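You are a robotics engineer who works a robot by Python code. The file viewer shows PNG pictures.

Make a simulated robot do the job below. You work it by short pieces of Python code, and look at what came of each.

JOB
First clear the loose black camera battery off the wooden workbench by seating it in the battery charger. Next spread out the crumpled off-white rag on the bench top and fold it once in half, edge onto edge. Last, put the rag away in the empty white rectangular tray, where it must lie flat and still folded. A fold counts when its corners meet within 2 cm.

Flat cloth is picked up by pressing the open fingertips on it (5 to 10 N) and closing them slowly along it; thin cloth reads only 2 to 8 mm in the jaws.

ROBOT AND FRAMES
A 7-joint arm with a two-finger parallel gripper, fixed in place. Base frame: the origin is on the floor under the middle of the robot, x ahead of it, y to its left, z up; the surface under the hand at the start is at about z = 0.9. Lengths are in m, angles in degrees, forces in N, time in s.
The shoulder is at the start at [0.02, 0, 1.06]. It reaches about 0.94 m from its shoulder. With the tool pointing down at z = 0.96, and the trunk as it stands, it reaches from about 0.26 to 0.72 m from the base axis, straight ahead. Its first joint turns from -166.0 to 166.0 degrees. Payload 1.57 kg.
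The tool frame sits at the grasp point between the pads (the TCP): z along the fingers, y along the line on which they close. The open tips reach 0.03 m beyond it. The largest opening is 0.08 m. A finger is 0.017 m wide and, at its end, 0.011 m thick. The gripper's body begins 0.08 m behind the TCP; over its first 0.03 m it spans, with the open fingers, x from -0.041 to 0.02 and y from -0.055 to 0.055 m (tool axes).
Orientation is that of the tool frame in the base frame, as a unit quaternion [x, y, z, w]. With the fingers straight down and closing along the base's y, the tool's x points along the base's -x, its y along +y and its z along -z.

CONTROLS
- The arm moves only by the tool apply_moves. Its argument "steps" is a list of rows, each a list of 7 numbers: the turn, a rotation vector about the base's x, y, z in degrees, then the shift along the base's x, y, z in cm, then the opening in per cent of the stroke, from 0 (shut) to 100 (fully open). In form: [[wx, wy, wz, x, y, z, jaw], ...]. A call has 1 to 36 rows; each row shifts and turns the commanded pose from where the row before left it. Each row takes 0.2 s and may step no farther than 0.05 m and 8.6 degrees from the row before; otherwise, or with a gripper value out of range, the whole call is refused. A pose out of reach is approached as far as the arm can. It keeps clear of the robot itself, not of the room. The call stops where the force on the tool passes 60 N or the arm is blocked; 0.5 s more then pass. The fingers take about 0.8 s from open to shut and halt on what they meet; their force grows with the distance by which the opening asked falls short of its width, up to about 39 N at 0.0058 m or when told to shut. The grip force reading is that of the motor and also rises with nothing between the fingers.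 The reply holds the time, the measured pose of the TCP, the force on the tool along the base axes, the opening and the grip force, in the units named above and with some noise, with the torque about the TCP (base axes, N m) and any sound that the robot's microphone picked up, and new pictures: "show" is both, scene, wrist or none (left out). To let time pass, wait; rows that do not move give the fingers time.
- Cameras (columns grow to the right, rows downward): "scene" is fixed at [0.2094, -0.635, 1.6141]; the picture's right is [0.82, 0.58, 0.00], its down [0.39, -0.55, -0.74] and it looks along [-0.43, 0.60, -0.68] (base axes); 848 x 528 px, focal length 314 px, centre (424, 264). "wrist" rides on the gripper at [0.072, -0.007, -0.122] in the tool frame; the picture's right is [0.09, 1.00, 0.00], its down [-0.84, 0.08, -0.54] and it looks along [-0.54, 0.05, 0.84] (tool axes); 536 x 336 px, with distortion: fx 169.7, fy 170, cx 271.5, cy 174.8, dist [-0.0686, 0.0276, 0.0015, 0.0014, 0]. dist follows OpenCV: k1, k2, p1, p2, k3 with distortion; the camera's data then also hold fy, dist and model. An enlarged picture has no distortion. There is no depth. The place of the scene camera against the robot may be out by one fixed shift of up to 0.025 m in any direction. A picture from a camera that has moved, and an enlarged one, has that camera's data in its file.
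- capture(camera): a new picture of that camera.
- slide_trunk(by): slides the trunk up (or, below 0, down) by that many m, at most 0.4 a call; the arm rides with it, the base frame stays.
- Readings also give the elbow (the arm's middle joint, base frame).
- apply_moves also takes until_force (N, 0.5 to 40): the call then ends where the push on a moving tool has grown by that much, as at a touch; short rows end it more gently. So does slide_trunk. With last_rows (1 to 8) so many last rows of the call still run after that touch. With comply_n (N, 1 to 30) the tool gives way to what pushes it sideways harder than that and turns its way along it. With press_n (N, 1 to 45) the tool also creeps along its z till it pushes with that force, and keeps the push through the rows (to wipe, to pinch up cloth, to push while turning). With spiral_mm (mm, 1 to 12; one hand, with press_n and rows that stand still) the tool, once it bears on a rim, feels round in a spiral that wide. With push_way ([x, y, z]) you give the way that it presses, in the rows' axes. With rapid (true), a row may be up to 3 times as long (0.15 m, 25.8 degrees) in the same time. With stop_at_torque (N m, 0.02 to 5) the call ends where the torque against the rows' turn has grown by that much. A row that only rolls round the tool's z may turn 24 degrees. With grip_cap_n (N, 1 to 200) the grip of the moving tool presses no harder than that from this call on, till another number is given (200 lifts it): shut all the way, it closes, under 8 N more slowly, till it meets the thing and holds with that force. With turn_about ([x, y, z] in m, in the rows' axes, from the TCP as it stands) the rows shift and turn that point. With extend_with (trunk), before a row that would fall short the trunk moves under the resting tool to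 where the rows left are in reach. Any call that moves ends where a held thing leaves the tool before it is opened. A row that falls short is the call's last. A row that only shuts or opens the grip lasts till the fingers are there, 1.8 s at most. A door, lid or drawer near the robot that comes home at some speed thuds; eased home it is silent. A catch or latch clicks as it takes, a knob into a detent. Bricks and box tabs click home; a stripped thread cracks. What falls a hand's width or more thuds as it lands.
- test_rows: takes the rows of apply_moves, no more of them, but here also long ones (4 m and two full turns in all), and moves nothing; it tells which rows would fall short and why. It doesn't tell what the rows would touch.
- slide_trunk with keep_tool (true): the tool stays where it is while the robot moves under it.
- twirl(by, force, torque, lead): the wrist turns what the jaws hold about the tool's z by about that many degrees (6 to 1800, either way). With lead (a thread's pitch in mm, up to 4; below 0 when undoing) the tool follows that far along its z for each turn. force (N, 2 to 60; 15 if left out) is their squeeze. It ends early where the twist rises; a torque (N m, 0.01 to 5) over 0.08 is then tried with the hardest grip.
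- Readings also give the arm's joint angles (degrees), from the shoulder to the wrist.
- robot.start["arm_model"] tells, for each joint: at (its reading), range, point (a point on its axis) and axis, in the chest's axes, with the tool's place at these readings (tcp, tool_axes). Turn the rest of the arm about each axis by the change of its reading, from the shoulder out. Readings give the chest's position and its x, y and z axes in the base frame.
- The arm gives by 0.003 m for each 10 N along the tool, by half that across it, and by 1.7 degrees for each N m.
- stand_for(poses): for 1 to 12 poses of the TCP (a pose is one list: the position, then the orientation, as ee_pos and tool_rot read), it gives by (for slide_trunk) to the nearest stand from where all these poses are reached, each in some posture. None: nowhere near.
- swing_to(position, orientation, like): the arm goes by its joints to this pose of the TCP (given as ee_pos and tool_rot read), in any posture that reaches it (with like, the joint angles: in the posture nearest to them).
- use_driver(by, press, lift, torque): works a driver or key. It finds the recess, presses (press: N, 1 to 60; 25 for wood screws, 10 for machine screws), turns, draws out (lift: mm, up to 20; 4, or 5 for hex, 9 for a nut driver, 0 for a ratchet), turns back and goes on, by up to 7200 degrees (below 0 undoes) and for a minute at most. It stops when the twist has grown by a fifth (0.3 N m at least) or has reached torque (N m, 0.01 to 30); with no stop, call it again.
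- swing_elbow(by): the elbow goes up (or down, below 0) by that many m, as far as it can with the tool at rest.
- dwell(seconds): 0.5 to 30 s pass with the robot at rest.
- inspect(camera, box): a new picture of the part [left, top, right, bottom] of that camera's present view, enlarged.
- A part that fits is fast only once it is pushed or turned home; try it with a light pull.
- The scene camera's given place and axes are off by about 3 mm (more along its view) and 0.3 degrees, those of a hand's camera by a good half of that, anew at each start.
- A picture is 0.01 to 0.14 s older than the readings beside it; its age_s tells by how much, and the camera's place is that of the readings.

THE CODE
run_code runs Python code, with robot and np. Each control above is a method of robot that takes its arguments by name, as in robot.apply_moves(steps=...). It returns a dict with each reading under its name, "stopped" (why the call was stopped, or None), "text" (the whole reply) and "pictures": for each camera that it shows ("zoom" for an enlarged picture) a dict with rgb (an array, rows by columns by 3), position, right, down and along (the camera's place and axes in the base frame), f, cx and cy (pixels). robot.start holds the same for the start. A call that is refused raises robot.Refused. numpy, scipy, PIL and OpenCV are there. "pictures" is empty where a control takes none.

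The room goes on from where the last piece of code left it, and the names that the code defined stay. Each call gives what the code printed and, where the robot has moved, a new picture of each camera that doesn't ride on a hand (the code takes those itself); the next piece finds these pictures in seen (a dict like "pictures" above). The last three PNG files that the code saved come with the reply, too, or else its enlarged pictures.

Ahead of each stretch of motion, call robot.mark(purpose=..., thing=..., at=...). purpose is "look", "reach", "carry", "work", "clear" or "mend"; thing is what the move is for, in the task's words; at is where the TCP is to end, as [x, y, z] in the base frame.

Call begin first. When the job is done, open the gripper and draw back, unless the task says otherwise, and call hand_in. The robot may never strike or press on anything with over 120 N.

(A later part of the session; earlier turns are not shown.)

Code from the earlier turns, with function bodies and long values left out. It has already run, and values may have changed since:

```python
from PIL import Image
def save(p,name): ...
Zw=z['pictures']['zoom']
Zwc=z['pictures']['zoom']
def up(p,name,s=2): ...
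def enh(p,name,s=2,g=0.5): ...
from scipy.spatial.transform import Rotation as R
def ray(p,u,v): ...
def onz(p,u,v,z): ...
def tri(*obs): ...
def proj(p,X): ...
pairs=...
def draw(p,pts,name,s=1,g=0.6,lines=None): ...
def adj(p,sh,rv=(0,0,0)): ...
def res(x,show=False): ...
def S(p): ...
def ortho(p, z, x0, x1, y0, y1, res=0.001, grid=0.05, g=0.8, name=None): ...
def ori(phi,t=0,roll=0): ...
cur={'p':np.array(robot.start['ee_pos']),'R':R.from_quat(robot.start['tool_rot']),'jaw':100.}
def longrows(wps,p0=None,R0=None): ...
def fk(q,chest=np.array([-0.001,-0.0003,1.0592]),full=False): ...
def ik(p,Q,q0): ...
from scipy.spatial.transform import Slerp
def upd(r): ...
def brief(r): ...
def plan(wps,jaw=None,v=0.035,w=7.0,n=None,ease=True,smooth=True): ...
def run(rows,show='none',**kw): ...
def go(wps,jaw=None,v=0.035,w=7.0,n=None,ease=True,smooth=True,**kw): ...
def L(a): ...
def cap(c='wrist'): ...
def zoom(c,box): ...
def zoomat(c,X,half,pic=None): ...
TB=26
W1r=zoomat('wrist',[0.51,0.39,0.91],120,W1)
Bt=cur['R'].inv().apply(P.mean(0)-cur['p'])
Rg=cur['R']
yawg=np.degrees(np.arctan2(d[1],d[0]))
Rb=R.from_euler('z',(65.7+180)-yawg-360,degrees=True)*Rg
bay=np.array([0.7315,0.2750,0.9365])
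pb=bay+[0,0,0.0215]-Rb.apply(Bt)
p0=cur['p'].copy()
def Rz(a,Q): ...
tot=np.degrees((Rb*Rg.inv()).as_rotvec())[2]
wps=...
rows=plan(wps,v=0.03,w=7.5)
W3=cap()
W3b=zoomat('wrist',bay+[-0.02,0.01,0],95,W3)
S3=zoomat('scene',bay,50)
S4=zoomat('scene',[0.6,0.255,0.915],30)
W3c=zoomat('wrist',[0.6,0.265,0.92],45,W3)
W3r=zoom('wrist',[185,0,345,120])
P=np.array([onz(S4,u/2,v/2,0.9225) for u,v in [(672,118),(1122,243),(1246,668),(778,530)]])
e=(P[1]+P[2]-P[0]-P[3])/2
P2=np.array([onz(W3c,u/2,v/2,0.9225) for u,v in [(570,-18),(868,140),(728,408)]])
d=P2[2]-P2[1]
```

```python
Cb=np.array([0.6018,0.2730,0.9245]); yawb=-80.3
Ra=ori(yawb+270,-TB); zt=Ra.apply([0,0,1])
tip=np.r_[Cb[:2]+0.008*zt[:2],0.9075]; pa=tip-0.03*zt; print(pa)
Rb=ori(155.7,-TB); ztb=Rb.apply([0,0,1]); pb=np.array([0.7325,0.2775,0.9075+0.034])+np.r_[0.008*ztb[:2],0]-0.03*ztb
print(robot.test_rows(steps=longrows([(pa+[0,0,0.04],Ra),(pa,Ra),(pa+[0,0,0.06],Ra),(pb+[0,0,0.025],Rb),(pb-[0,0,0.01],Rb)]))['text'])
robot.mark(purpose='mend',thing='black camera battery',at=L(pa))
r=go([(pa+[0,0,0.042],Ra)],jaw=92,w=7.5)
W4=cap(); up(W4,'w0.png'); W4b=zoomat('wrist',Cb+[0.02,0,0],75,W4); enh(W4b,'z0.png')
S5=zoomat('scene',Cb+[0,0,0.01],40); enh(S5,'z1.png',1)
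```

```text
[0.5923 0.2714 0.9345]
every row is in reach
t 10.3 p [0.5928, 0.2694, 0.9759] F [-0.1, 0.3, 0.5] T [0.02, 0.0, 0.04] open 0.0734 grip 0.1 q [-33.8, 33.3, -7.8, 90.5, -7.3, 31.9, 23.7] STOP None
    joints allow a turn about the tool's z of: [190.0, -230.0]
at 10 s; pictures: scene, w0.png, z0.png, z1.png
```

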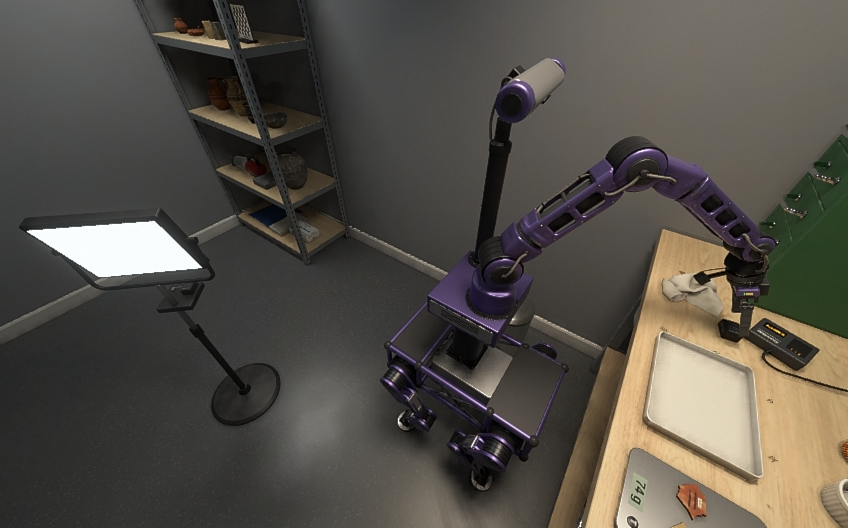

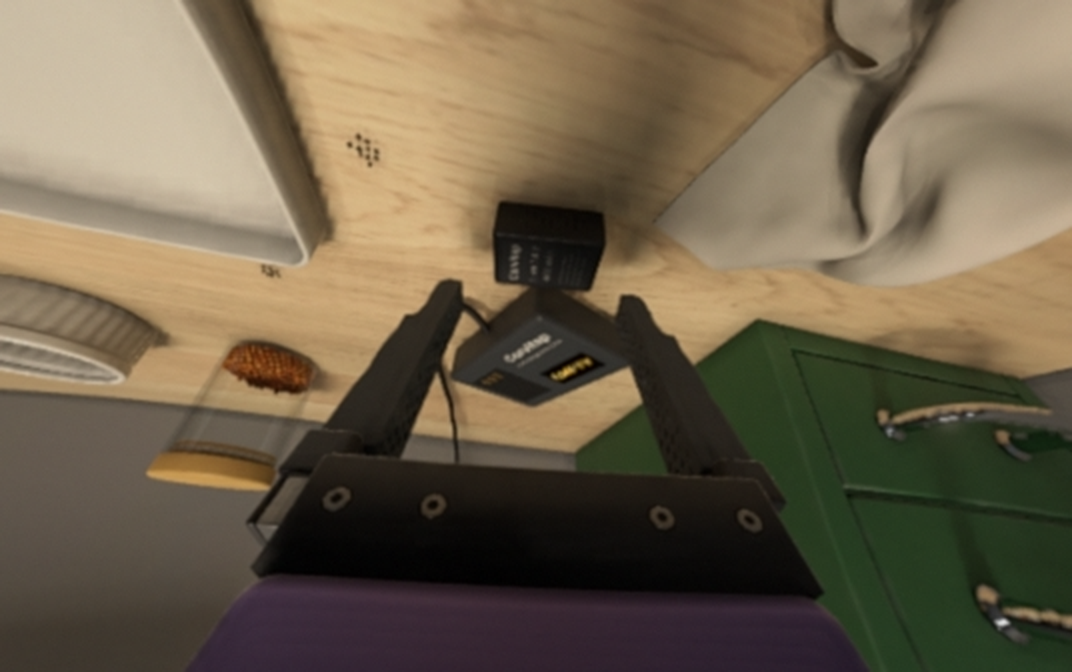

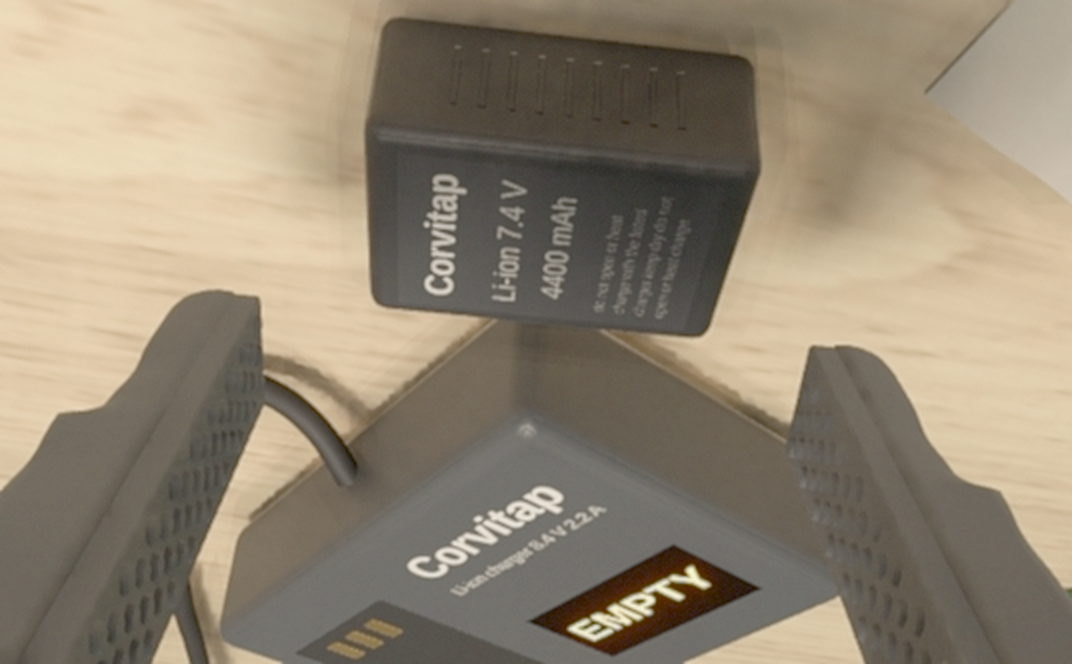

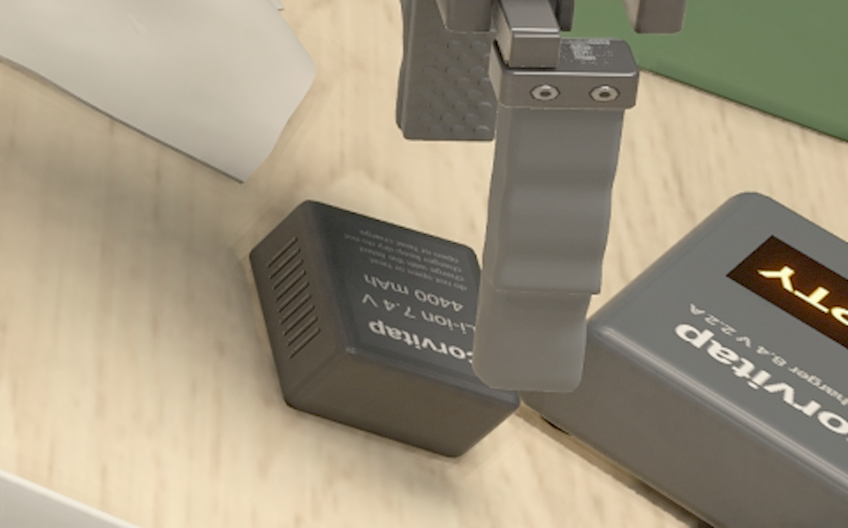

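```python
print(tri((W4b,688/2,223/2),(W3c,612/2,98/2)),tri((W4b,661/2,316/2),(W3c,785/2,188/2)))
for zz in (0.921,0.9235):
    P=np.array([onz(W4b,u/2,v/2,zz) for u,v in [(762,160),(706,338),(374,303),(366,124)]])
    d=(P[2]+P[3]-P[0]-P[1])/2; e=(P[1]+P[2]-P[0]-P[3])/2
    print(P.mean(0),np.linalg.norm(d),np.linalg.norm(e),np.degrees(np.arctan2(d[1],d[0])),np.degrees(np.arctan2(e[1],e[0]))-90)
for k,a,b in [('dispA',(672,545),(441,107)),('dispB',(758,590),(540,53)),('dispD',(530,621),(525,277)),('bayA',(378,600),(441,387))]:
    print(k,tri((W4b,a[0]/2,a[1]/2),(W3b,b[0]/2,b[1]/2)))
print('rag corner',tri((W4b,926/2,92/2),(W3r,643/2,625/2)))
```

```text
(array([0.5902, 0.2887, 0.9249]), [array([-0.0004,  0.0014,  0.0002]), array([ 0.0004, -0.0014, -0.0002])]) (array([0.6112, 0.2923, 0.9238]), [array([-0.0004,  0.0016,  0.0002]), array([ 0.0004, -0.0016, -0.0002])])
[0.603  0.2701 0.921 ] 0.05573403738347019 0.03718357121957595 -80.65204523582481 -80.54900870979432
[0.6006 0.2695 0.9235] 0.05468086207388085 0.03648093381935711 -80.6520452358247 -80.54900870979435
dispA (array([0.6617, 0.3128, 0.9344]), [array([-0.0005,  0.0019,  0.0003]), array([ 0.0005, -0.0019, -0.0003])])
dispB (array([0.6723, 0.3357, 0.935 ]), [array([-0.0007,  0.0021,  0.0005]), array([ 0.0007, -0.0021, -0.0005])])
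dispD (array([0.7036, 0.2942, 0.9338]), [array([-0.0003,  0.0016,  0.0001]), array([ 0.0003, -0.0016, -0.0001])])
bayA (array([0.7042, 0.2607, 0.9341]), [array([-0.0002,  0.0022, -0.0001]), array([ 0.0002, -0.0022,  0.0001])])
rag corner (array([0.5775, 0.3241, 0.8986]), [array([-0.0006,  0.0017,  0.0005]), array([ 0.0006, -0.0017, -0.0005])])
at 10 s; pictures: none, as the robot has not moved
```

```python
Cb=np.array([0.602,0.2706,0.9235])
tip=np.r_[Cb[:2]+0.007*zt[:2],0.9072]; pa=tip-0.03*zt
robot.mark(purpose='mend',thing='black camera battery',at=L(pa))
r=go([(pa,Ra)],v=0.015)
r=run([[0,0,0,0,0,0,0],[0,0,0,0,0,0,0]],grip_cap_n=25)
print(pa)
W5=cap(); W5b=zoomat('wrist',Cb,80,W5); enh(W5b,'z0.png')
S5=zoomat('scene',Cb,40); enh(S5,'z1.png',1)
```

```text
t 11.5 p [0.591, 0.2687, 0.9359] F [-0.7, -0.8, 0.1] T [0.01, 0.04, 0.0] open 0.0734 grip 0.0 q [-34.0, 36.6, -8.3, 92.5, -7.5, 26.8, 24.6] STOP None
    joints allow a turn about the tool's z of: [200.0, -240.0]
t 12.7 p [0.5909, 0.2677, 0.9353] F [0.5, -0.4, -0.5] T [-0.03, 0.04, 0.02] open 0.0556 grip 23.3 q [-33.6, 36.4, -7.8, 92.6, -7.2, 26.8, 24.3] STOP None
    mean force: [0.13, 0.14, 0.17]
    joints allow a turn about the tool's z of: [200.0, -240.0]
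[0.5921 0.2689 0.9342]
at 13 s; pictures: scene, z0.png, z1.png
```

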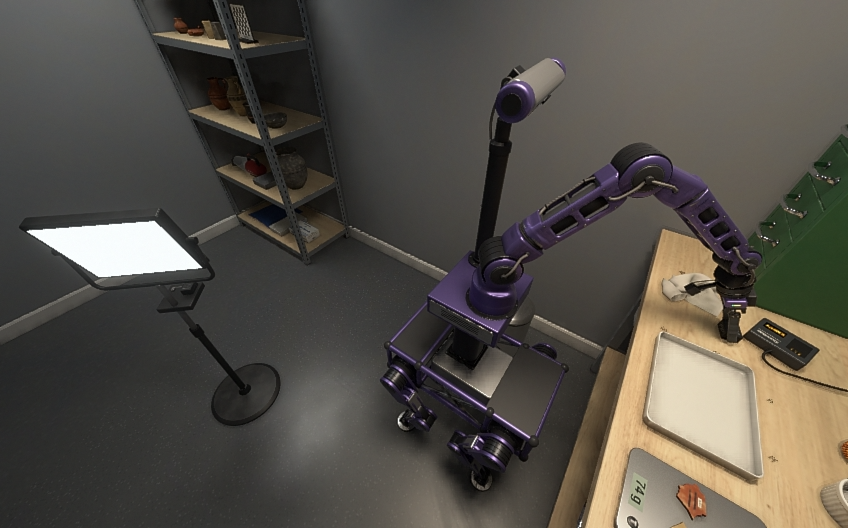

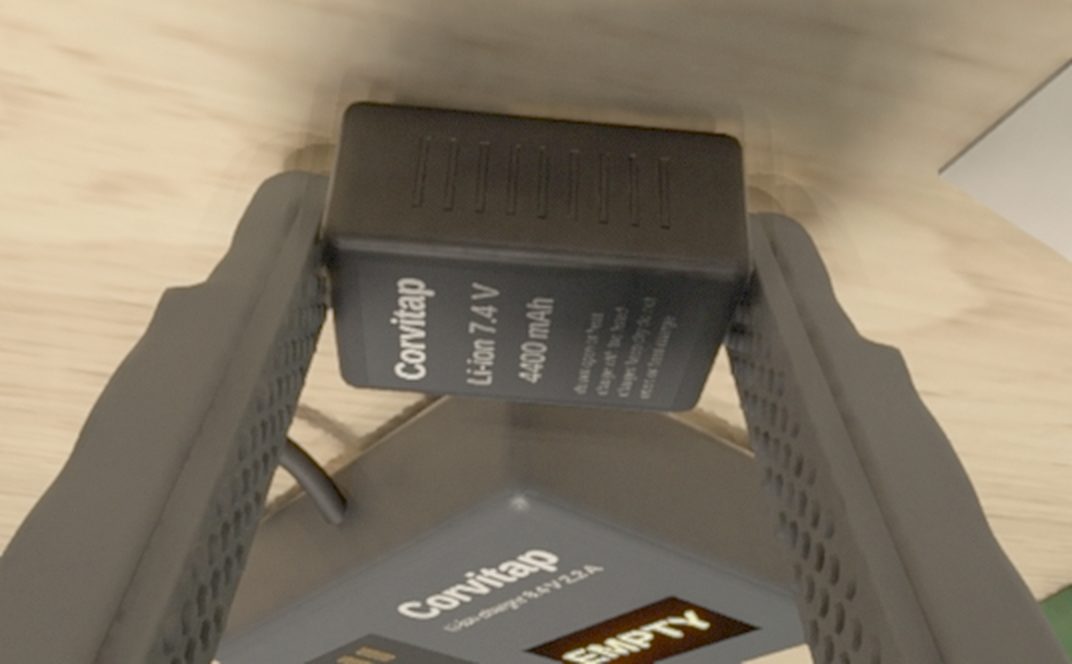

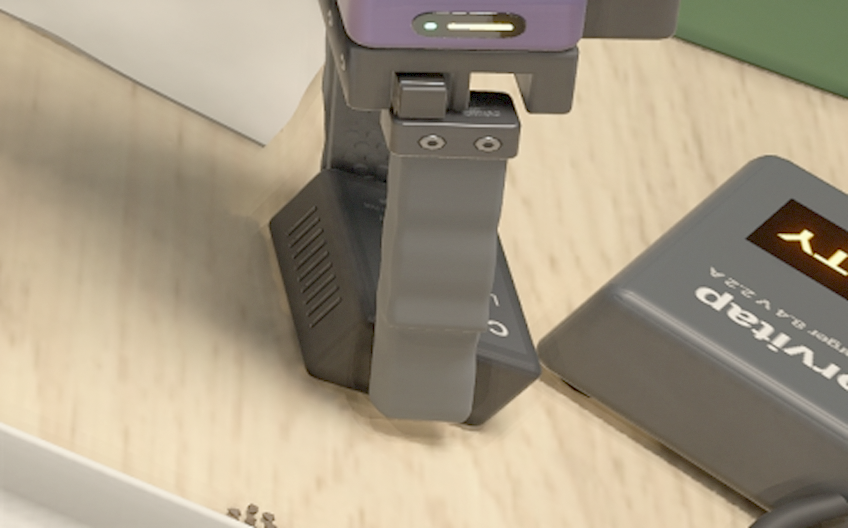

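```python
P=np.array([onz(W5b,u/2,v/2,0.9215) for u,v in [(752,272),(692,413),(346,383),(323,238)]])
d=(P[2]+P[3]-P[0]-P[1])/2; e=(P[1]+P[2]-P[0]-P[3])/2
print(P.mean(0),np.linalg.norm(d),np.linalg.norm(e),np.degrees(np.arctan2(d[1],d[0])),np.degrees(np.arctan2(e[1],e[0]))-90)
Rg=cur['R']; yawg=np.degrees(np.arctan2(d[1],d[0])); Bt=Rg.inv().apply(P.mean(0)-cur['p']); print(Bt, np.degrees((Rg*Ra.inv()).as_rotvec()))
Rb=Rz(-114.5-yawg,Rg)
bay=np.array([0.7328,0.2775,0.935]); pb=bay+[0,0,0.0205]-Rb.apply(Bt); print(pb)
p0=cur['p'].copy(); tot=-114.5-yawg
wps=[(p0+[-0.001,0,0.032],Rg),(p0*0.85+pb*0.15+[0,0,0.052],Rz(tot*0.2,Rg)),(p0*0.4+pb*0.6+[0,0,0.04],Rz(tot*0.7,Rg)),(pb+[0,0,0.018],Rb)]
rows=plan(wps,v=0.02,w=5); print(len(rows),robot.test_rows(steps=rows)['text'])
robot.mark(purpose='carry',thing='black camera battery',at=L(pb))
r=run(rows)
W6=cap(); up(W6,'w0.png'); W6b=zoomat('wrist',bay+[-0.015,0.005,0.01],95,W6); enh(W6b,'z0.png')
S6=zoomat('scene',bay+[0,0,0.01],40); enh(S6,'z1.png',2)
```

```text
[0.6037 0.2692 0.9215] 0.055872766176273916 0.036209602944124335 -80.69067820813987 -80.23354379584927
[-0.0056 -0.0007  0.018 ] [-0.0034  0.1312 -0.0414]
[0.7213 0.2834 0.9693]
12 every row is in reach
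t 15.6 p [0.7216, 0.285, 0.9843] F [0.9, -0.6, -2.5] T [0.03, 0.04, -0.03] open 0.0556 grip 23.0 q [-32.9, 64.6, -18.4, 31.9, -3.6, 67.6, 52.2] STOP None
    joints allow a turn about the tool's z of: [130.0, -230.0]
at 16 s; pictures: scene, w0.png, z0.png, z1.png
```

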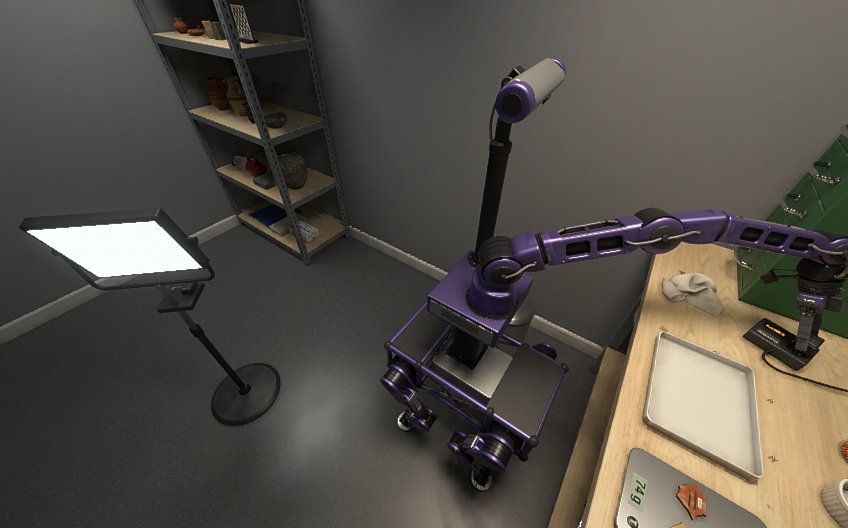

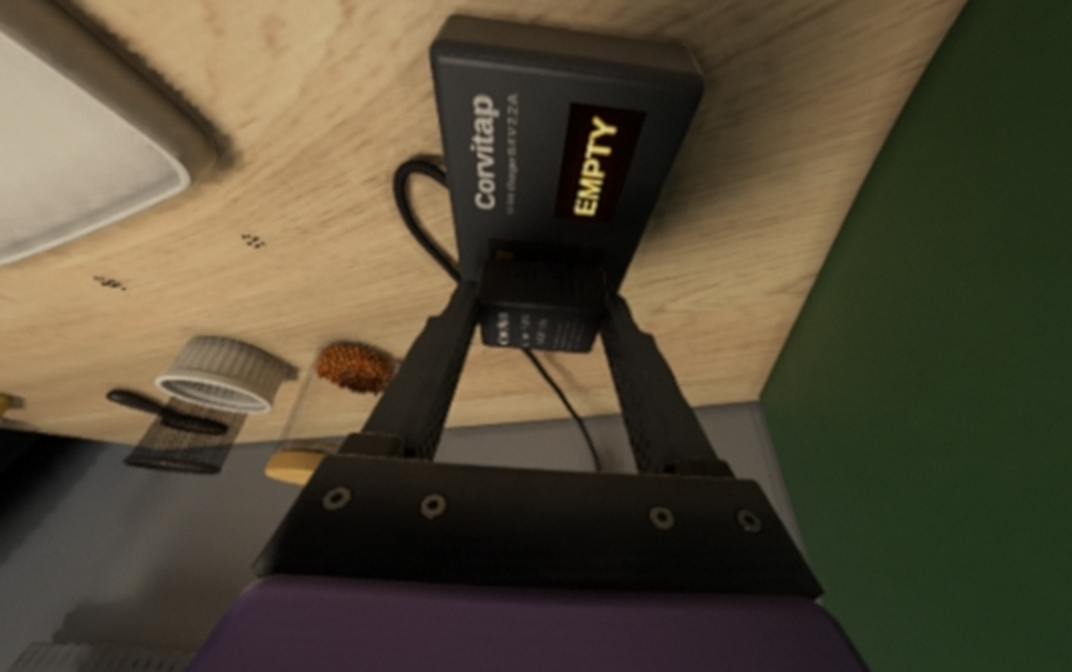

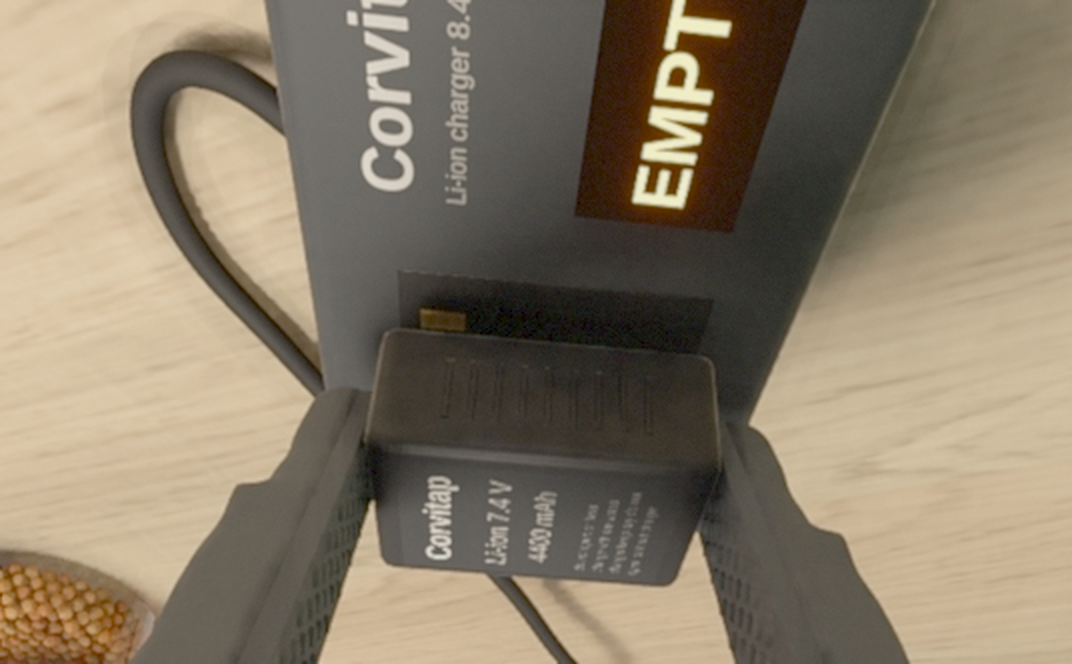

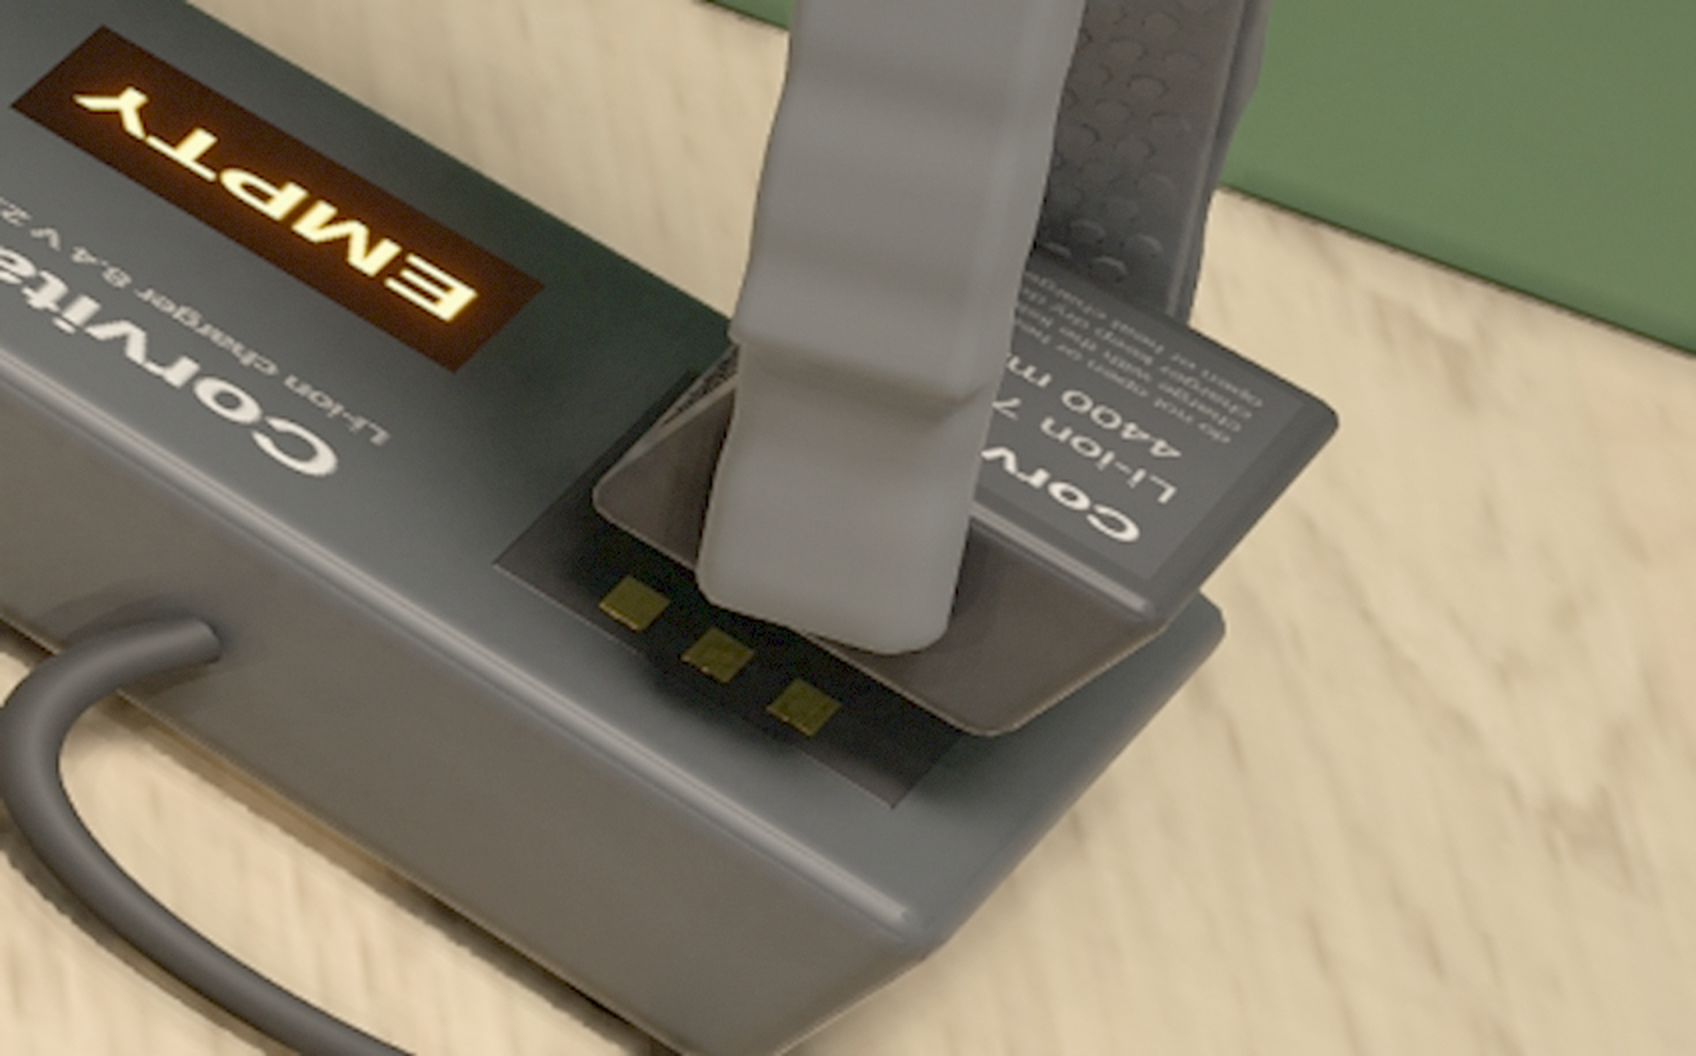

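```python
A_,_=tri((W6b,399/2,270/2),(S6,493/2,563/2)); print('bayA',A_,_)
print('dispD',tri((W6b,575/2,216/2),(S6,455/2,373/2)),'dispC',tri((W6b,734/2,233/2),(S6,545/2,287/2)))
print('batt bottom corner',tri((W6b,385/2,328/2),(S6,590/2,503/2)))
print('batt top far corners',tri((W6b,386/2,565/2),(S6,1160/2,622/2)),tri((W6b,672/2,586/2),(S6,1340/2,418/2)))
for zz in (0.934,0.9355):
    a=onz(W6b,399/2,270/2,zz);d=onz(W6b,714/2,299/2,zz);print(zz,a,d,np.linalg.norm(d-a),np.degrees(np.arctan2(*(d-a)[1::-1])))
zb=cur['p'][2]+cur['R'].apply(Bt)[2]-0.0205
for zz in (zb,zb+0.0015):
    a=onz(W6b,385/2,327/2,zz);d=onz(W6b,714/2,355/2,zz);print(zz,a,d,np.linalg.norm(d-a),np.degrees(np.arctan2(*(d-a)[1::-1])))
print(cur['p']+cur['R'].apply(Bt), np.degrees((cur['R']*Rb.inv()).as_rotvec()))
```

```text
bayA [0.704  0.2612 0.935 ] [array([0.0005, 0.    , 0.0003]), array([-0.0005, -0.    , -0.0003])]
dispD (array([0.7032, 0.2938, 0.9347]), [array([0.0006, 0.    , 0.0005]), array([-0.0006, -0.    , -0.0005])]) dispC (array([0.7147, 0.3179, 0.9339]), [array([0.0004, 0.    , 0.0003]), array([-0.0004, -0.    , -0.0003])])
batt bottom corner (array([0.7042, 0.2603, 0.9489]), [array([0.0006, 0.    , 0.0005]), array([-0.0006, -0.    , -0.0005])])
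batt top far corners (array([0.7378, 0.2461, 0.9728]), [array([0.0002, 0.0001, 0.0002]), array([-0.0002, -0.0001, -0.0002])]) (array([0.7605, 0.2958, 0.9721]), [array([-0., -0., -0.]), array([0., 0., 0.])])
0.934 [0.704  0.2608 0.934 ] [0.7269 0.3123 0.934 ] 0.05631126941547179 65.92550610528204
0.9355 [0.7029 0.2616 0.9355] [0.7256 0.3124 0.9355] 0.05565342748304801 65.9255061052822
0.9500350531078263 [0.7022 0.2613 0.95  ] [0.7244 0.3117 0.95  ] 0.0551305114542399 66.1939958889134
0.9515350531078263 [0.7009 0.2622 0.9515] [0.7229 0.3119 0.9515] 0.05439455447238221 66.1939958889135
[0.7332 0.2792 0.9705] [ 0.22   -0.2852  0.178 ]
at 16 s; pictures: none, as the robot has not moved
```

```python
robot.mark(purpose='carry',thing='black camera battery',at=L(cur['p']-[0,0,0.015]))
r=run([[0,0,0,0.01,0,-0.5,0]]*2+[[0,0,0,0,0,-0.2,0]]*7,until_force=6)
W7=cap(); W7b=zoomat('wrist',bay+[-0.025,0.01,0.01],110,W7); enh(W7b,'z0.png')
S7=zoomat('scene',bay+[-0.01,0,0.01],45); enh(S7,'z1.png',2)
```

```text
t 17.4 p [0.7221, 0.2854, 0.972] F [2.6, 0.2, 0.7] T [-0.03, 0.17, -0.02] open 0.0556 grip 22.9 q [-33.1, 65.2, -18.3, 32.8, -3.6, 66.3, 52.5] STOP stopped in row 7: the force on the tool changed by as much as was asked; the commanded pose now lies on the row's line, as far along as the tool got
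    joints allow a turn about the tool's z of: [130.0, -230.0]
    heard: snap
    stopped in row 7: the force on the tool changed by as much as was asked; the commanded pose now lies on the row's line, as far along as the tool got
at 17 s; pictures: scene, z0.png, z1.png
```

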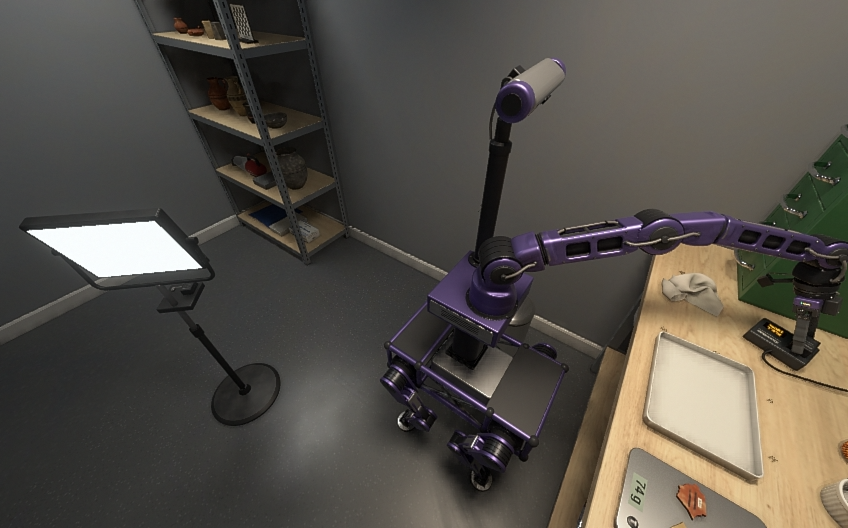

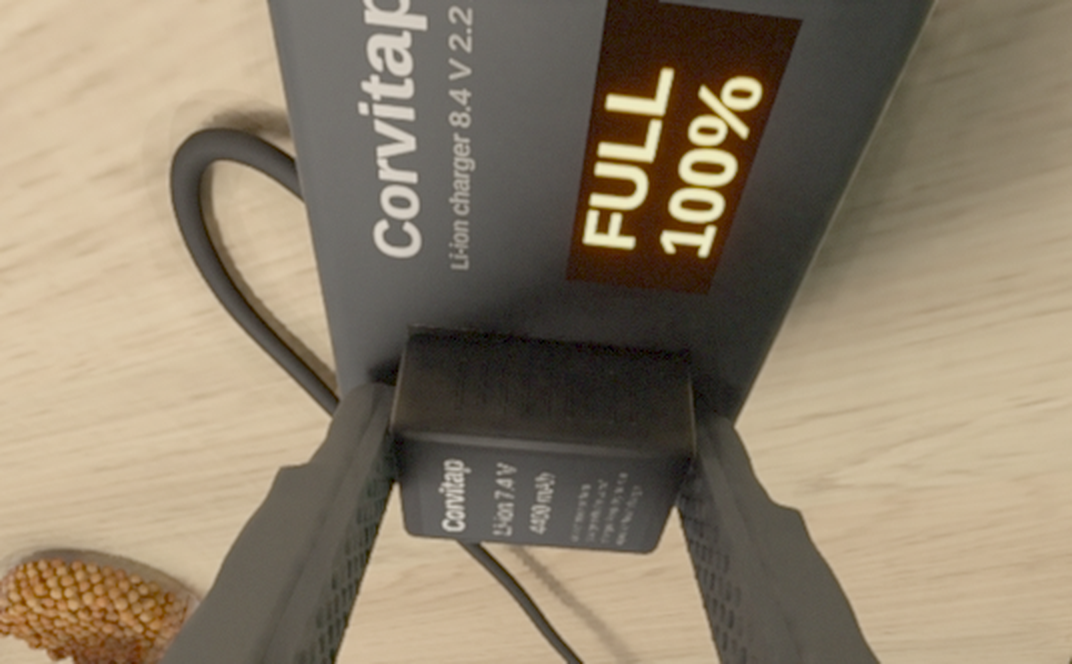

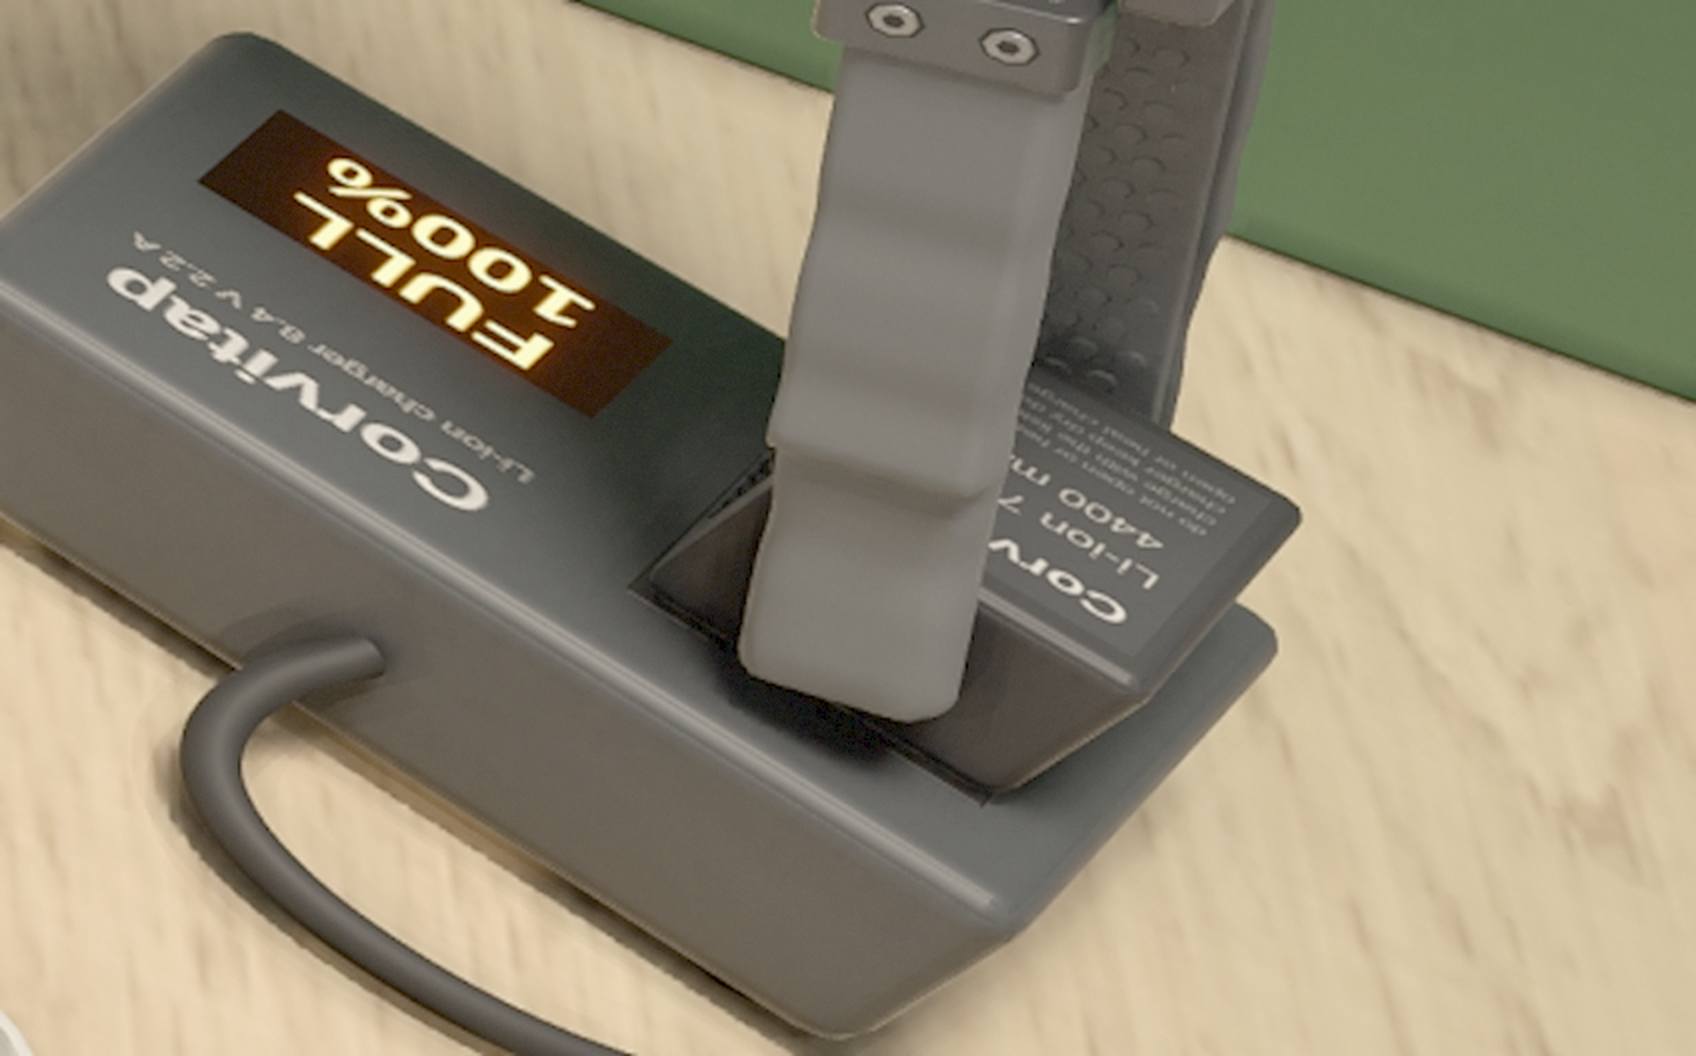

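```python
robot.mark(purpose='work',thing='black camera battery',at=L(cur['p']))
r=run([[0,0,0,0,0,-0.1,0]]*2+[[0,0,0,0,0,0,0]]*2)
r=run([[0,0,0,0,0,0.1,0]]*3+[[0,0,0,0,0,0,0]]*2)
S7=zoomat('scene',bay+[-0.01,0,0.01],45); enh(S7,'z1.png',1)
```

```text
t 18.3 p [0.7221, 0.2854, 0.972] F [4.9, 0.1, 3.1] T [-0.07, 0.21, -0.03] open 0.0556 grip 22.5 q [-33.1, 65.2, -18.3, 32.8, -3.6, 66.3, 52.5] STOP None
    mean force: [4.24, 0.43, 2.27]
    joints allow a turn about the tool's z of: [130.0, -230.0]
t 19.4 p [0.722, 0.2853, 0.9721] F [1.6, 0.3, -3.3] T [0.01, 0.06, 0.01] open 0.0556 grip 23.3 q [-33.1, 65.0, -18.3, 33.1, -3.6, 66.2, 52.5] STOP None
    mean force: [1.56, 0.55, -3.37]
    joints allow a turn about the tool's z of: [130.0, -230.0]
at 19 s; pictures: scene, z1.png
```

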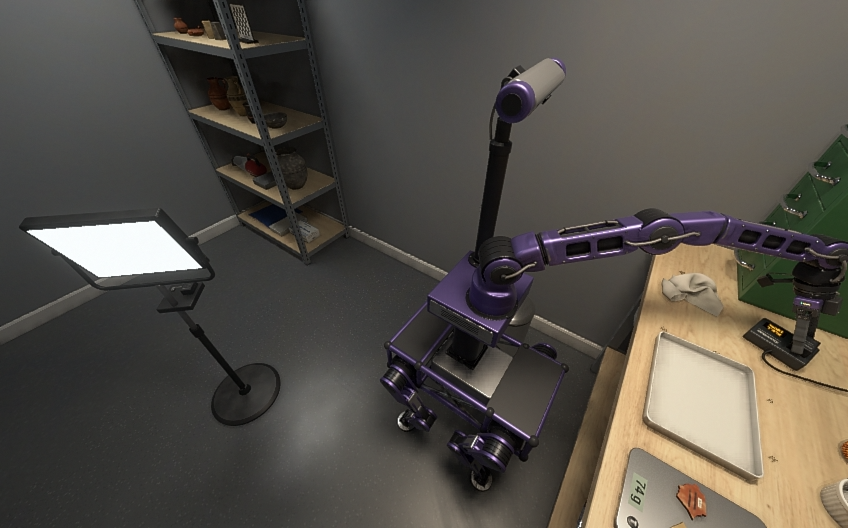

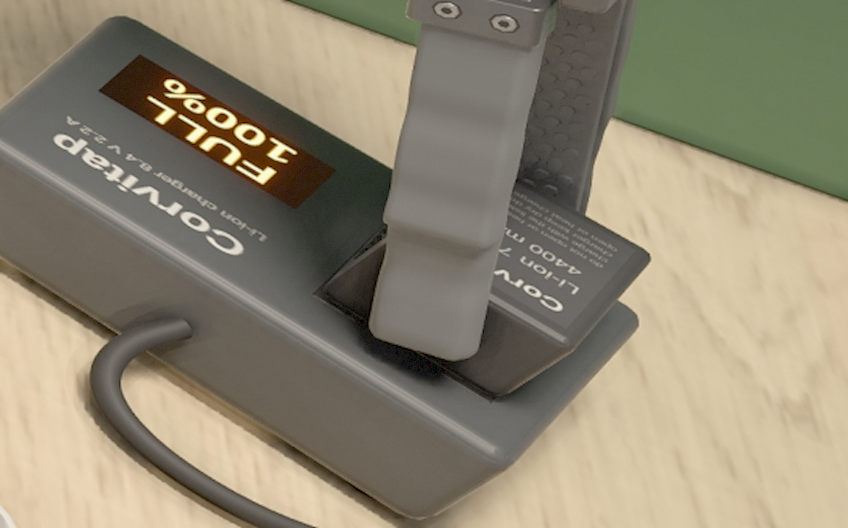

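```python
SR=zoomat('scene',[0.51,0.39,0.915],38); enh(SR,'z0.png',2,1.0)
ortho(W1r,0.91,0.40,0.64,0.28,0.52,0.0003,0.02,1.0,'z1.png')
a=ortho(Zw,0.91,0.40,0.64,0.28,0.52,0.0003,0.02,1.0); b=ortho(W3,0.91,0.40,0.64,0.28,0.52,0.0003,0.02,1.0)
I=Image.new('RGB',(a.width*2,a.height)); I.paste(a,(0,0));I.paste(b,(a.width,0));I.save('z2.png')
```

```text
at 19 s; pictures: z0.png, z1.png, z2.png
```

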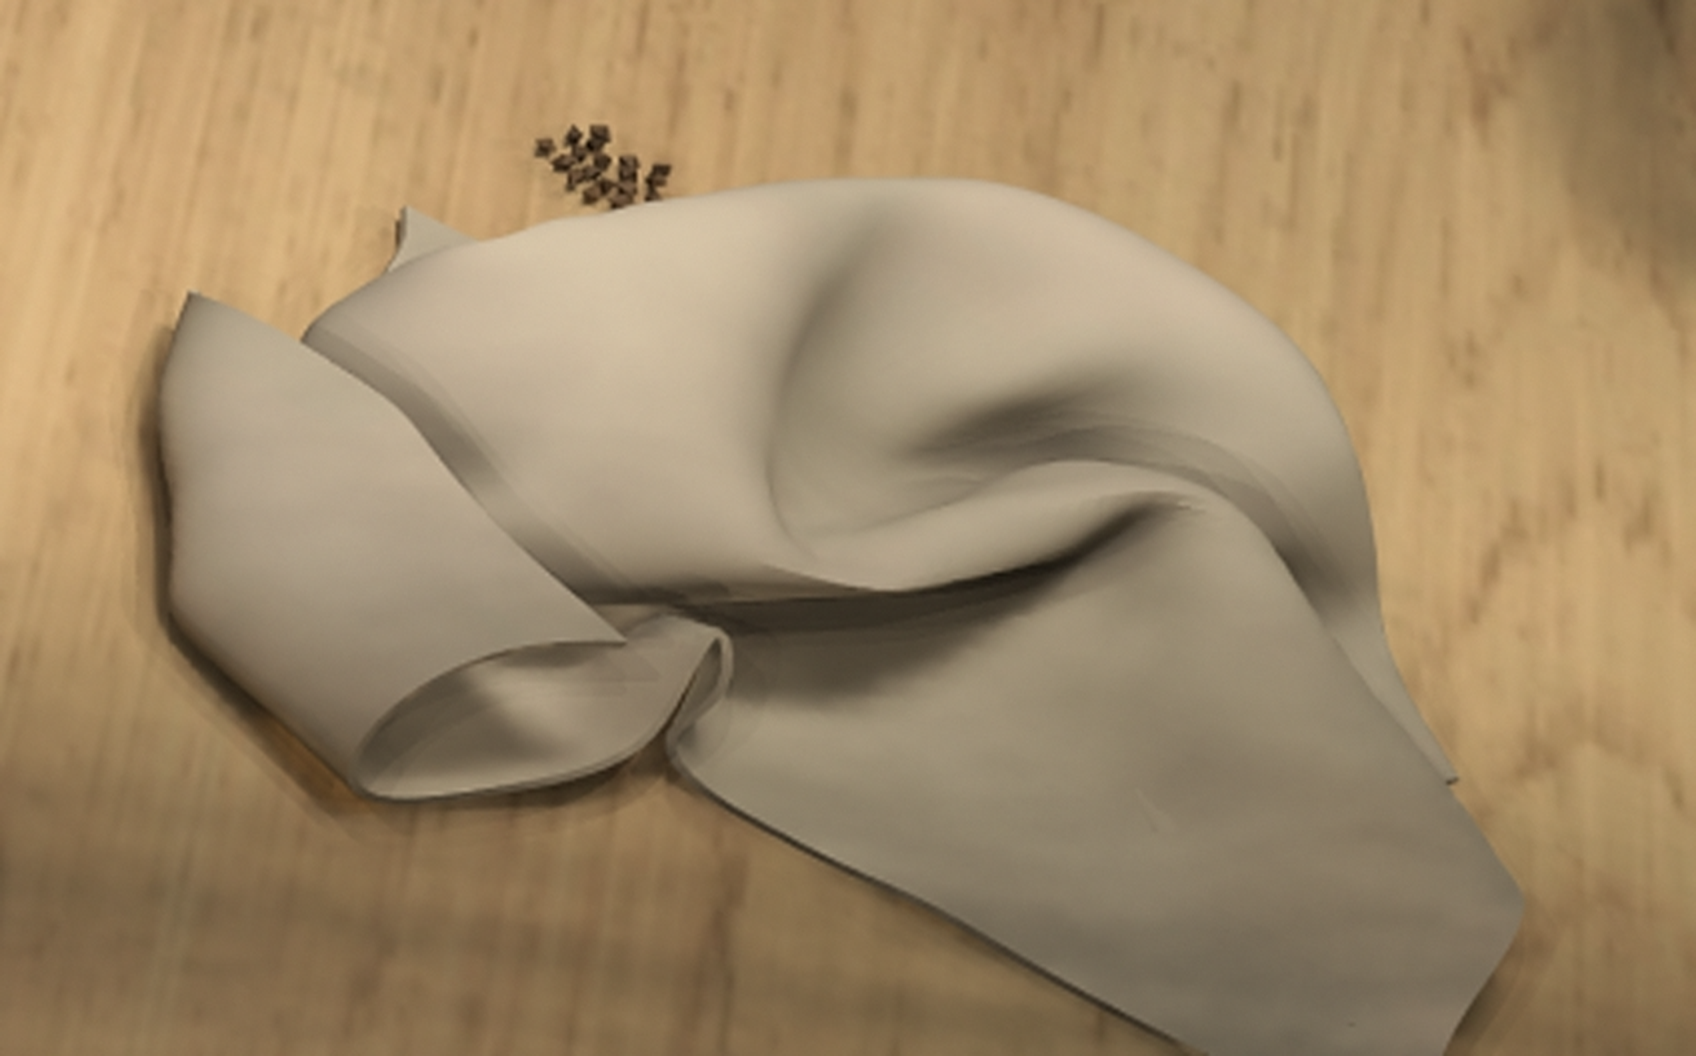

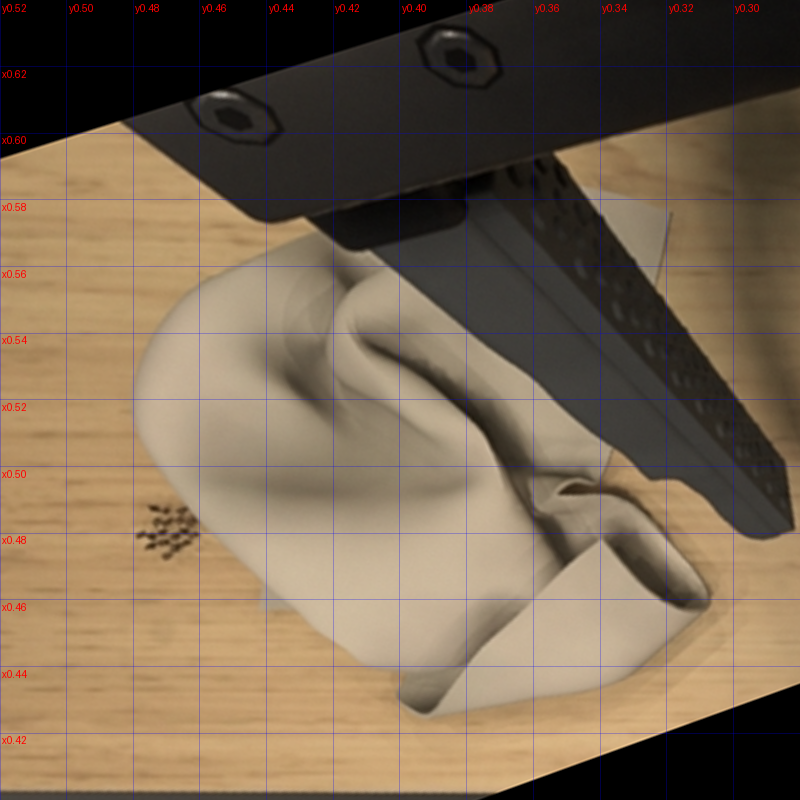

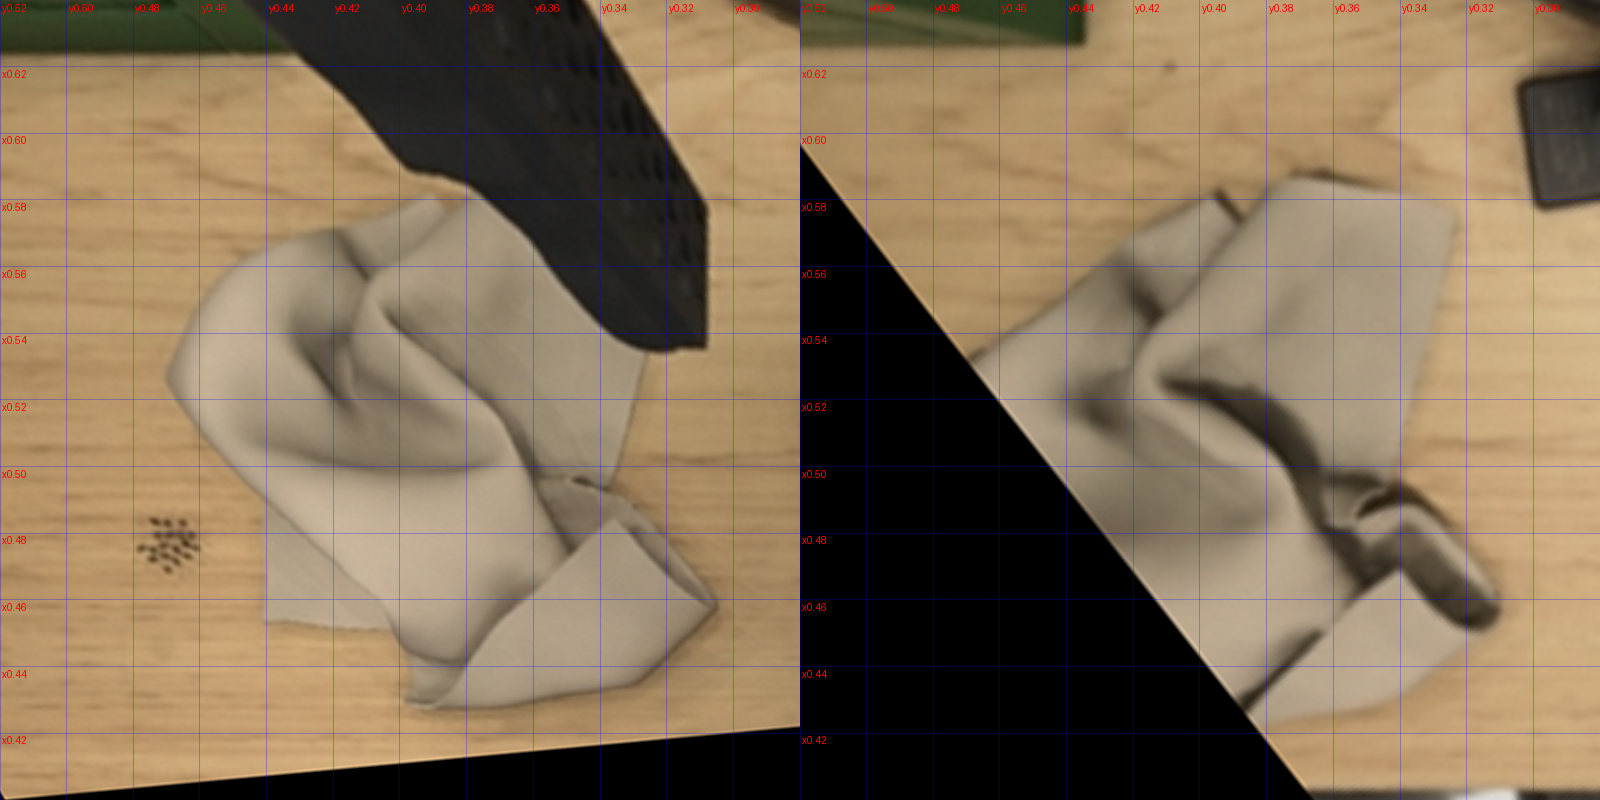

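```python
import time
def dv(a): return np.array([np.cos(np.radians(a)),np.sin(np.radians(a)),0])
ZT=0.901
C1=np.array([0.5775,0.3225,ZT]); g=C1+0.023*dv(122.3); Rr=ori(212.3)
p0=cur['p'].copy();R0=cur['R']
robot.mark(purpose='clear',thing='black camera battery',at=L(p0+[-0.012,0.005,0.04]))
rows=[[0,0,0,0,0,0,92]]; r=run(rows,grip_cap_n=200)
r=go([(p0+[-0.014,0.006,0.035],R0)],v=0.02)
robot.mark(purpose='reach',thing='off-white rag',at=L(g+[0,0,0.03]))
r=go([((cur['p']+g+[0,0,0.08])/2+[0,0,0.012],Slerp([0,1],R.concatenate([R0,Rr]))(0.5)),(g+[0,0,0.08],Rr)],jaw=38,w=7.5)
W8=cap(); up(W8,'w0.png'); W8b=zoomat('wrist',g+[-0.02,0.02,0],110,W8); enh(W8b,'z0.png',2,0.9)
S7=zoomat('scene',bay+[-0.01,0,0.01],45); enh(S7,'z1.png',1)
```

```text
t 20.0 p [0.7227, 0.2852, 0.9743] F [-0.7, -0.1, 0.0] T [-0.01, 0.03, 0.03] open 0.0735 grip 0.0 q [-33.0, 65.1, -18.3, 32.6, -3.6, 66.6, 52.4] STOP None
    mean force: [0.21, 0.15, -1.09]
    joints allow a turn about the tool's z of: [130.0, -230.0]
t 21.1 p [0.7065, 0.2938, 1.0052] F [-0.1, -0.8, 1.0] T [0.02, -0.01, 0.0] open 0.0735 grip 0.0 q [-34.7, 61.2, -18.6, 35.2, -4.0, 68.1, 52.8] STOP None
    joints allow a turn about the tool's z of: [130.0, -230.0]
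t 23.8 p [0.5645, 0.3396, 0.9826] F [-0.5, 1.5, -0.4] T [0.01, 0.0, 0.01] open 0.0304 grip 0.0 q [-31.4, 49.0, 1.2, 57.1, -1.0, 73.7, 0.4] STOP None
    joints allow a turn about the tool's z of: [190.0, -190.0]
at 24 s; pictures: scene, w0.png, z0.png, z1.png
```

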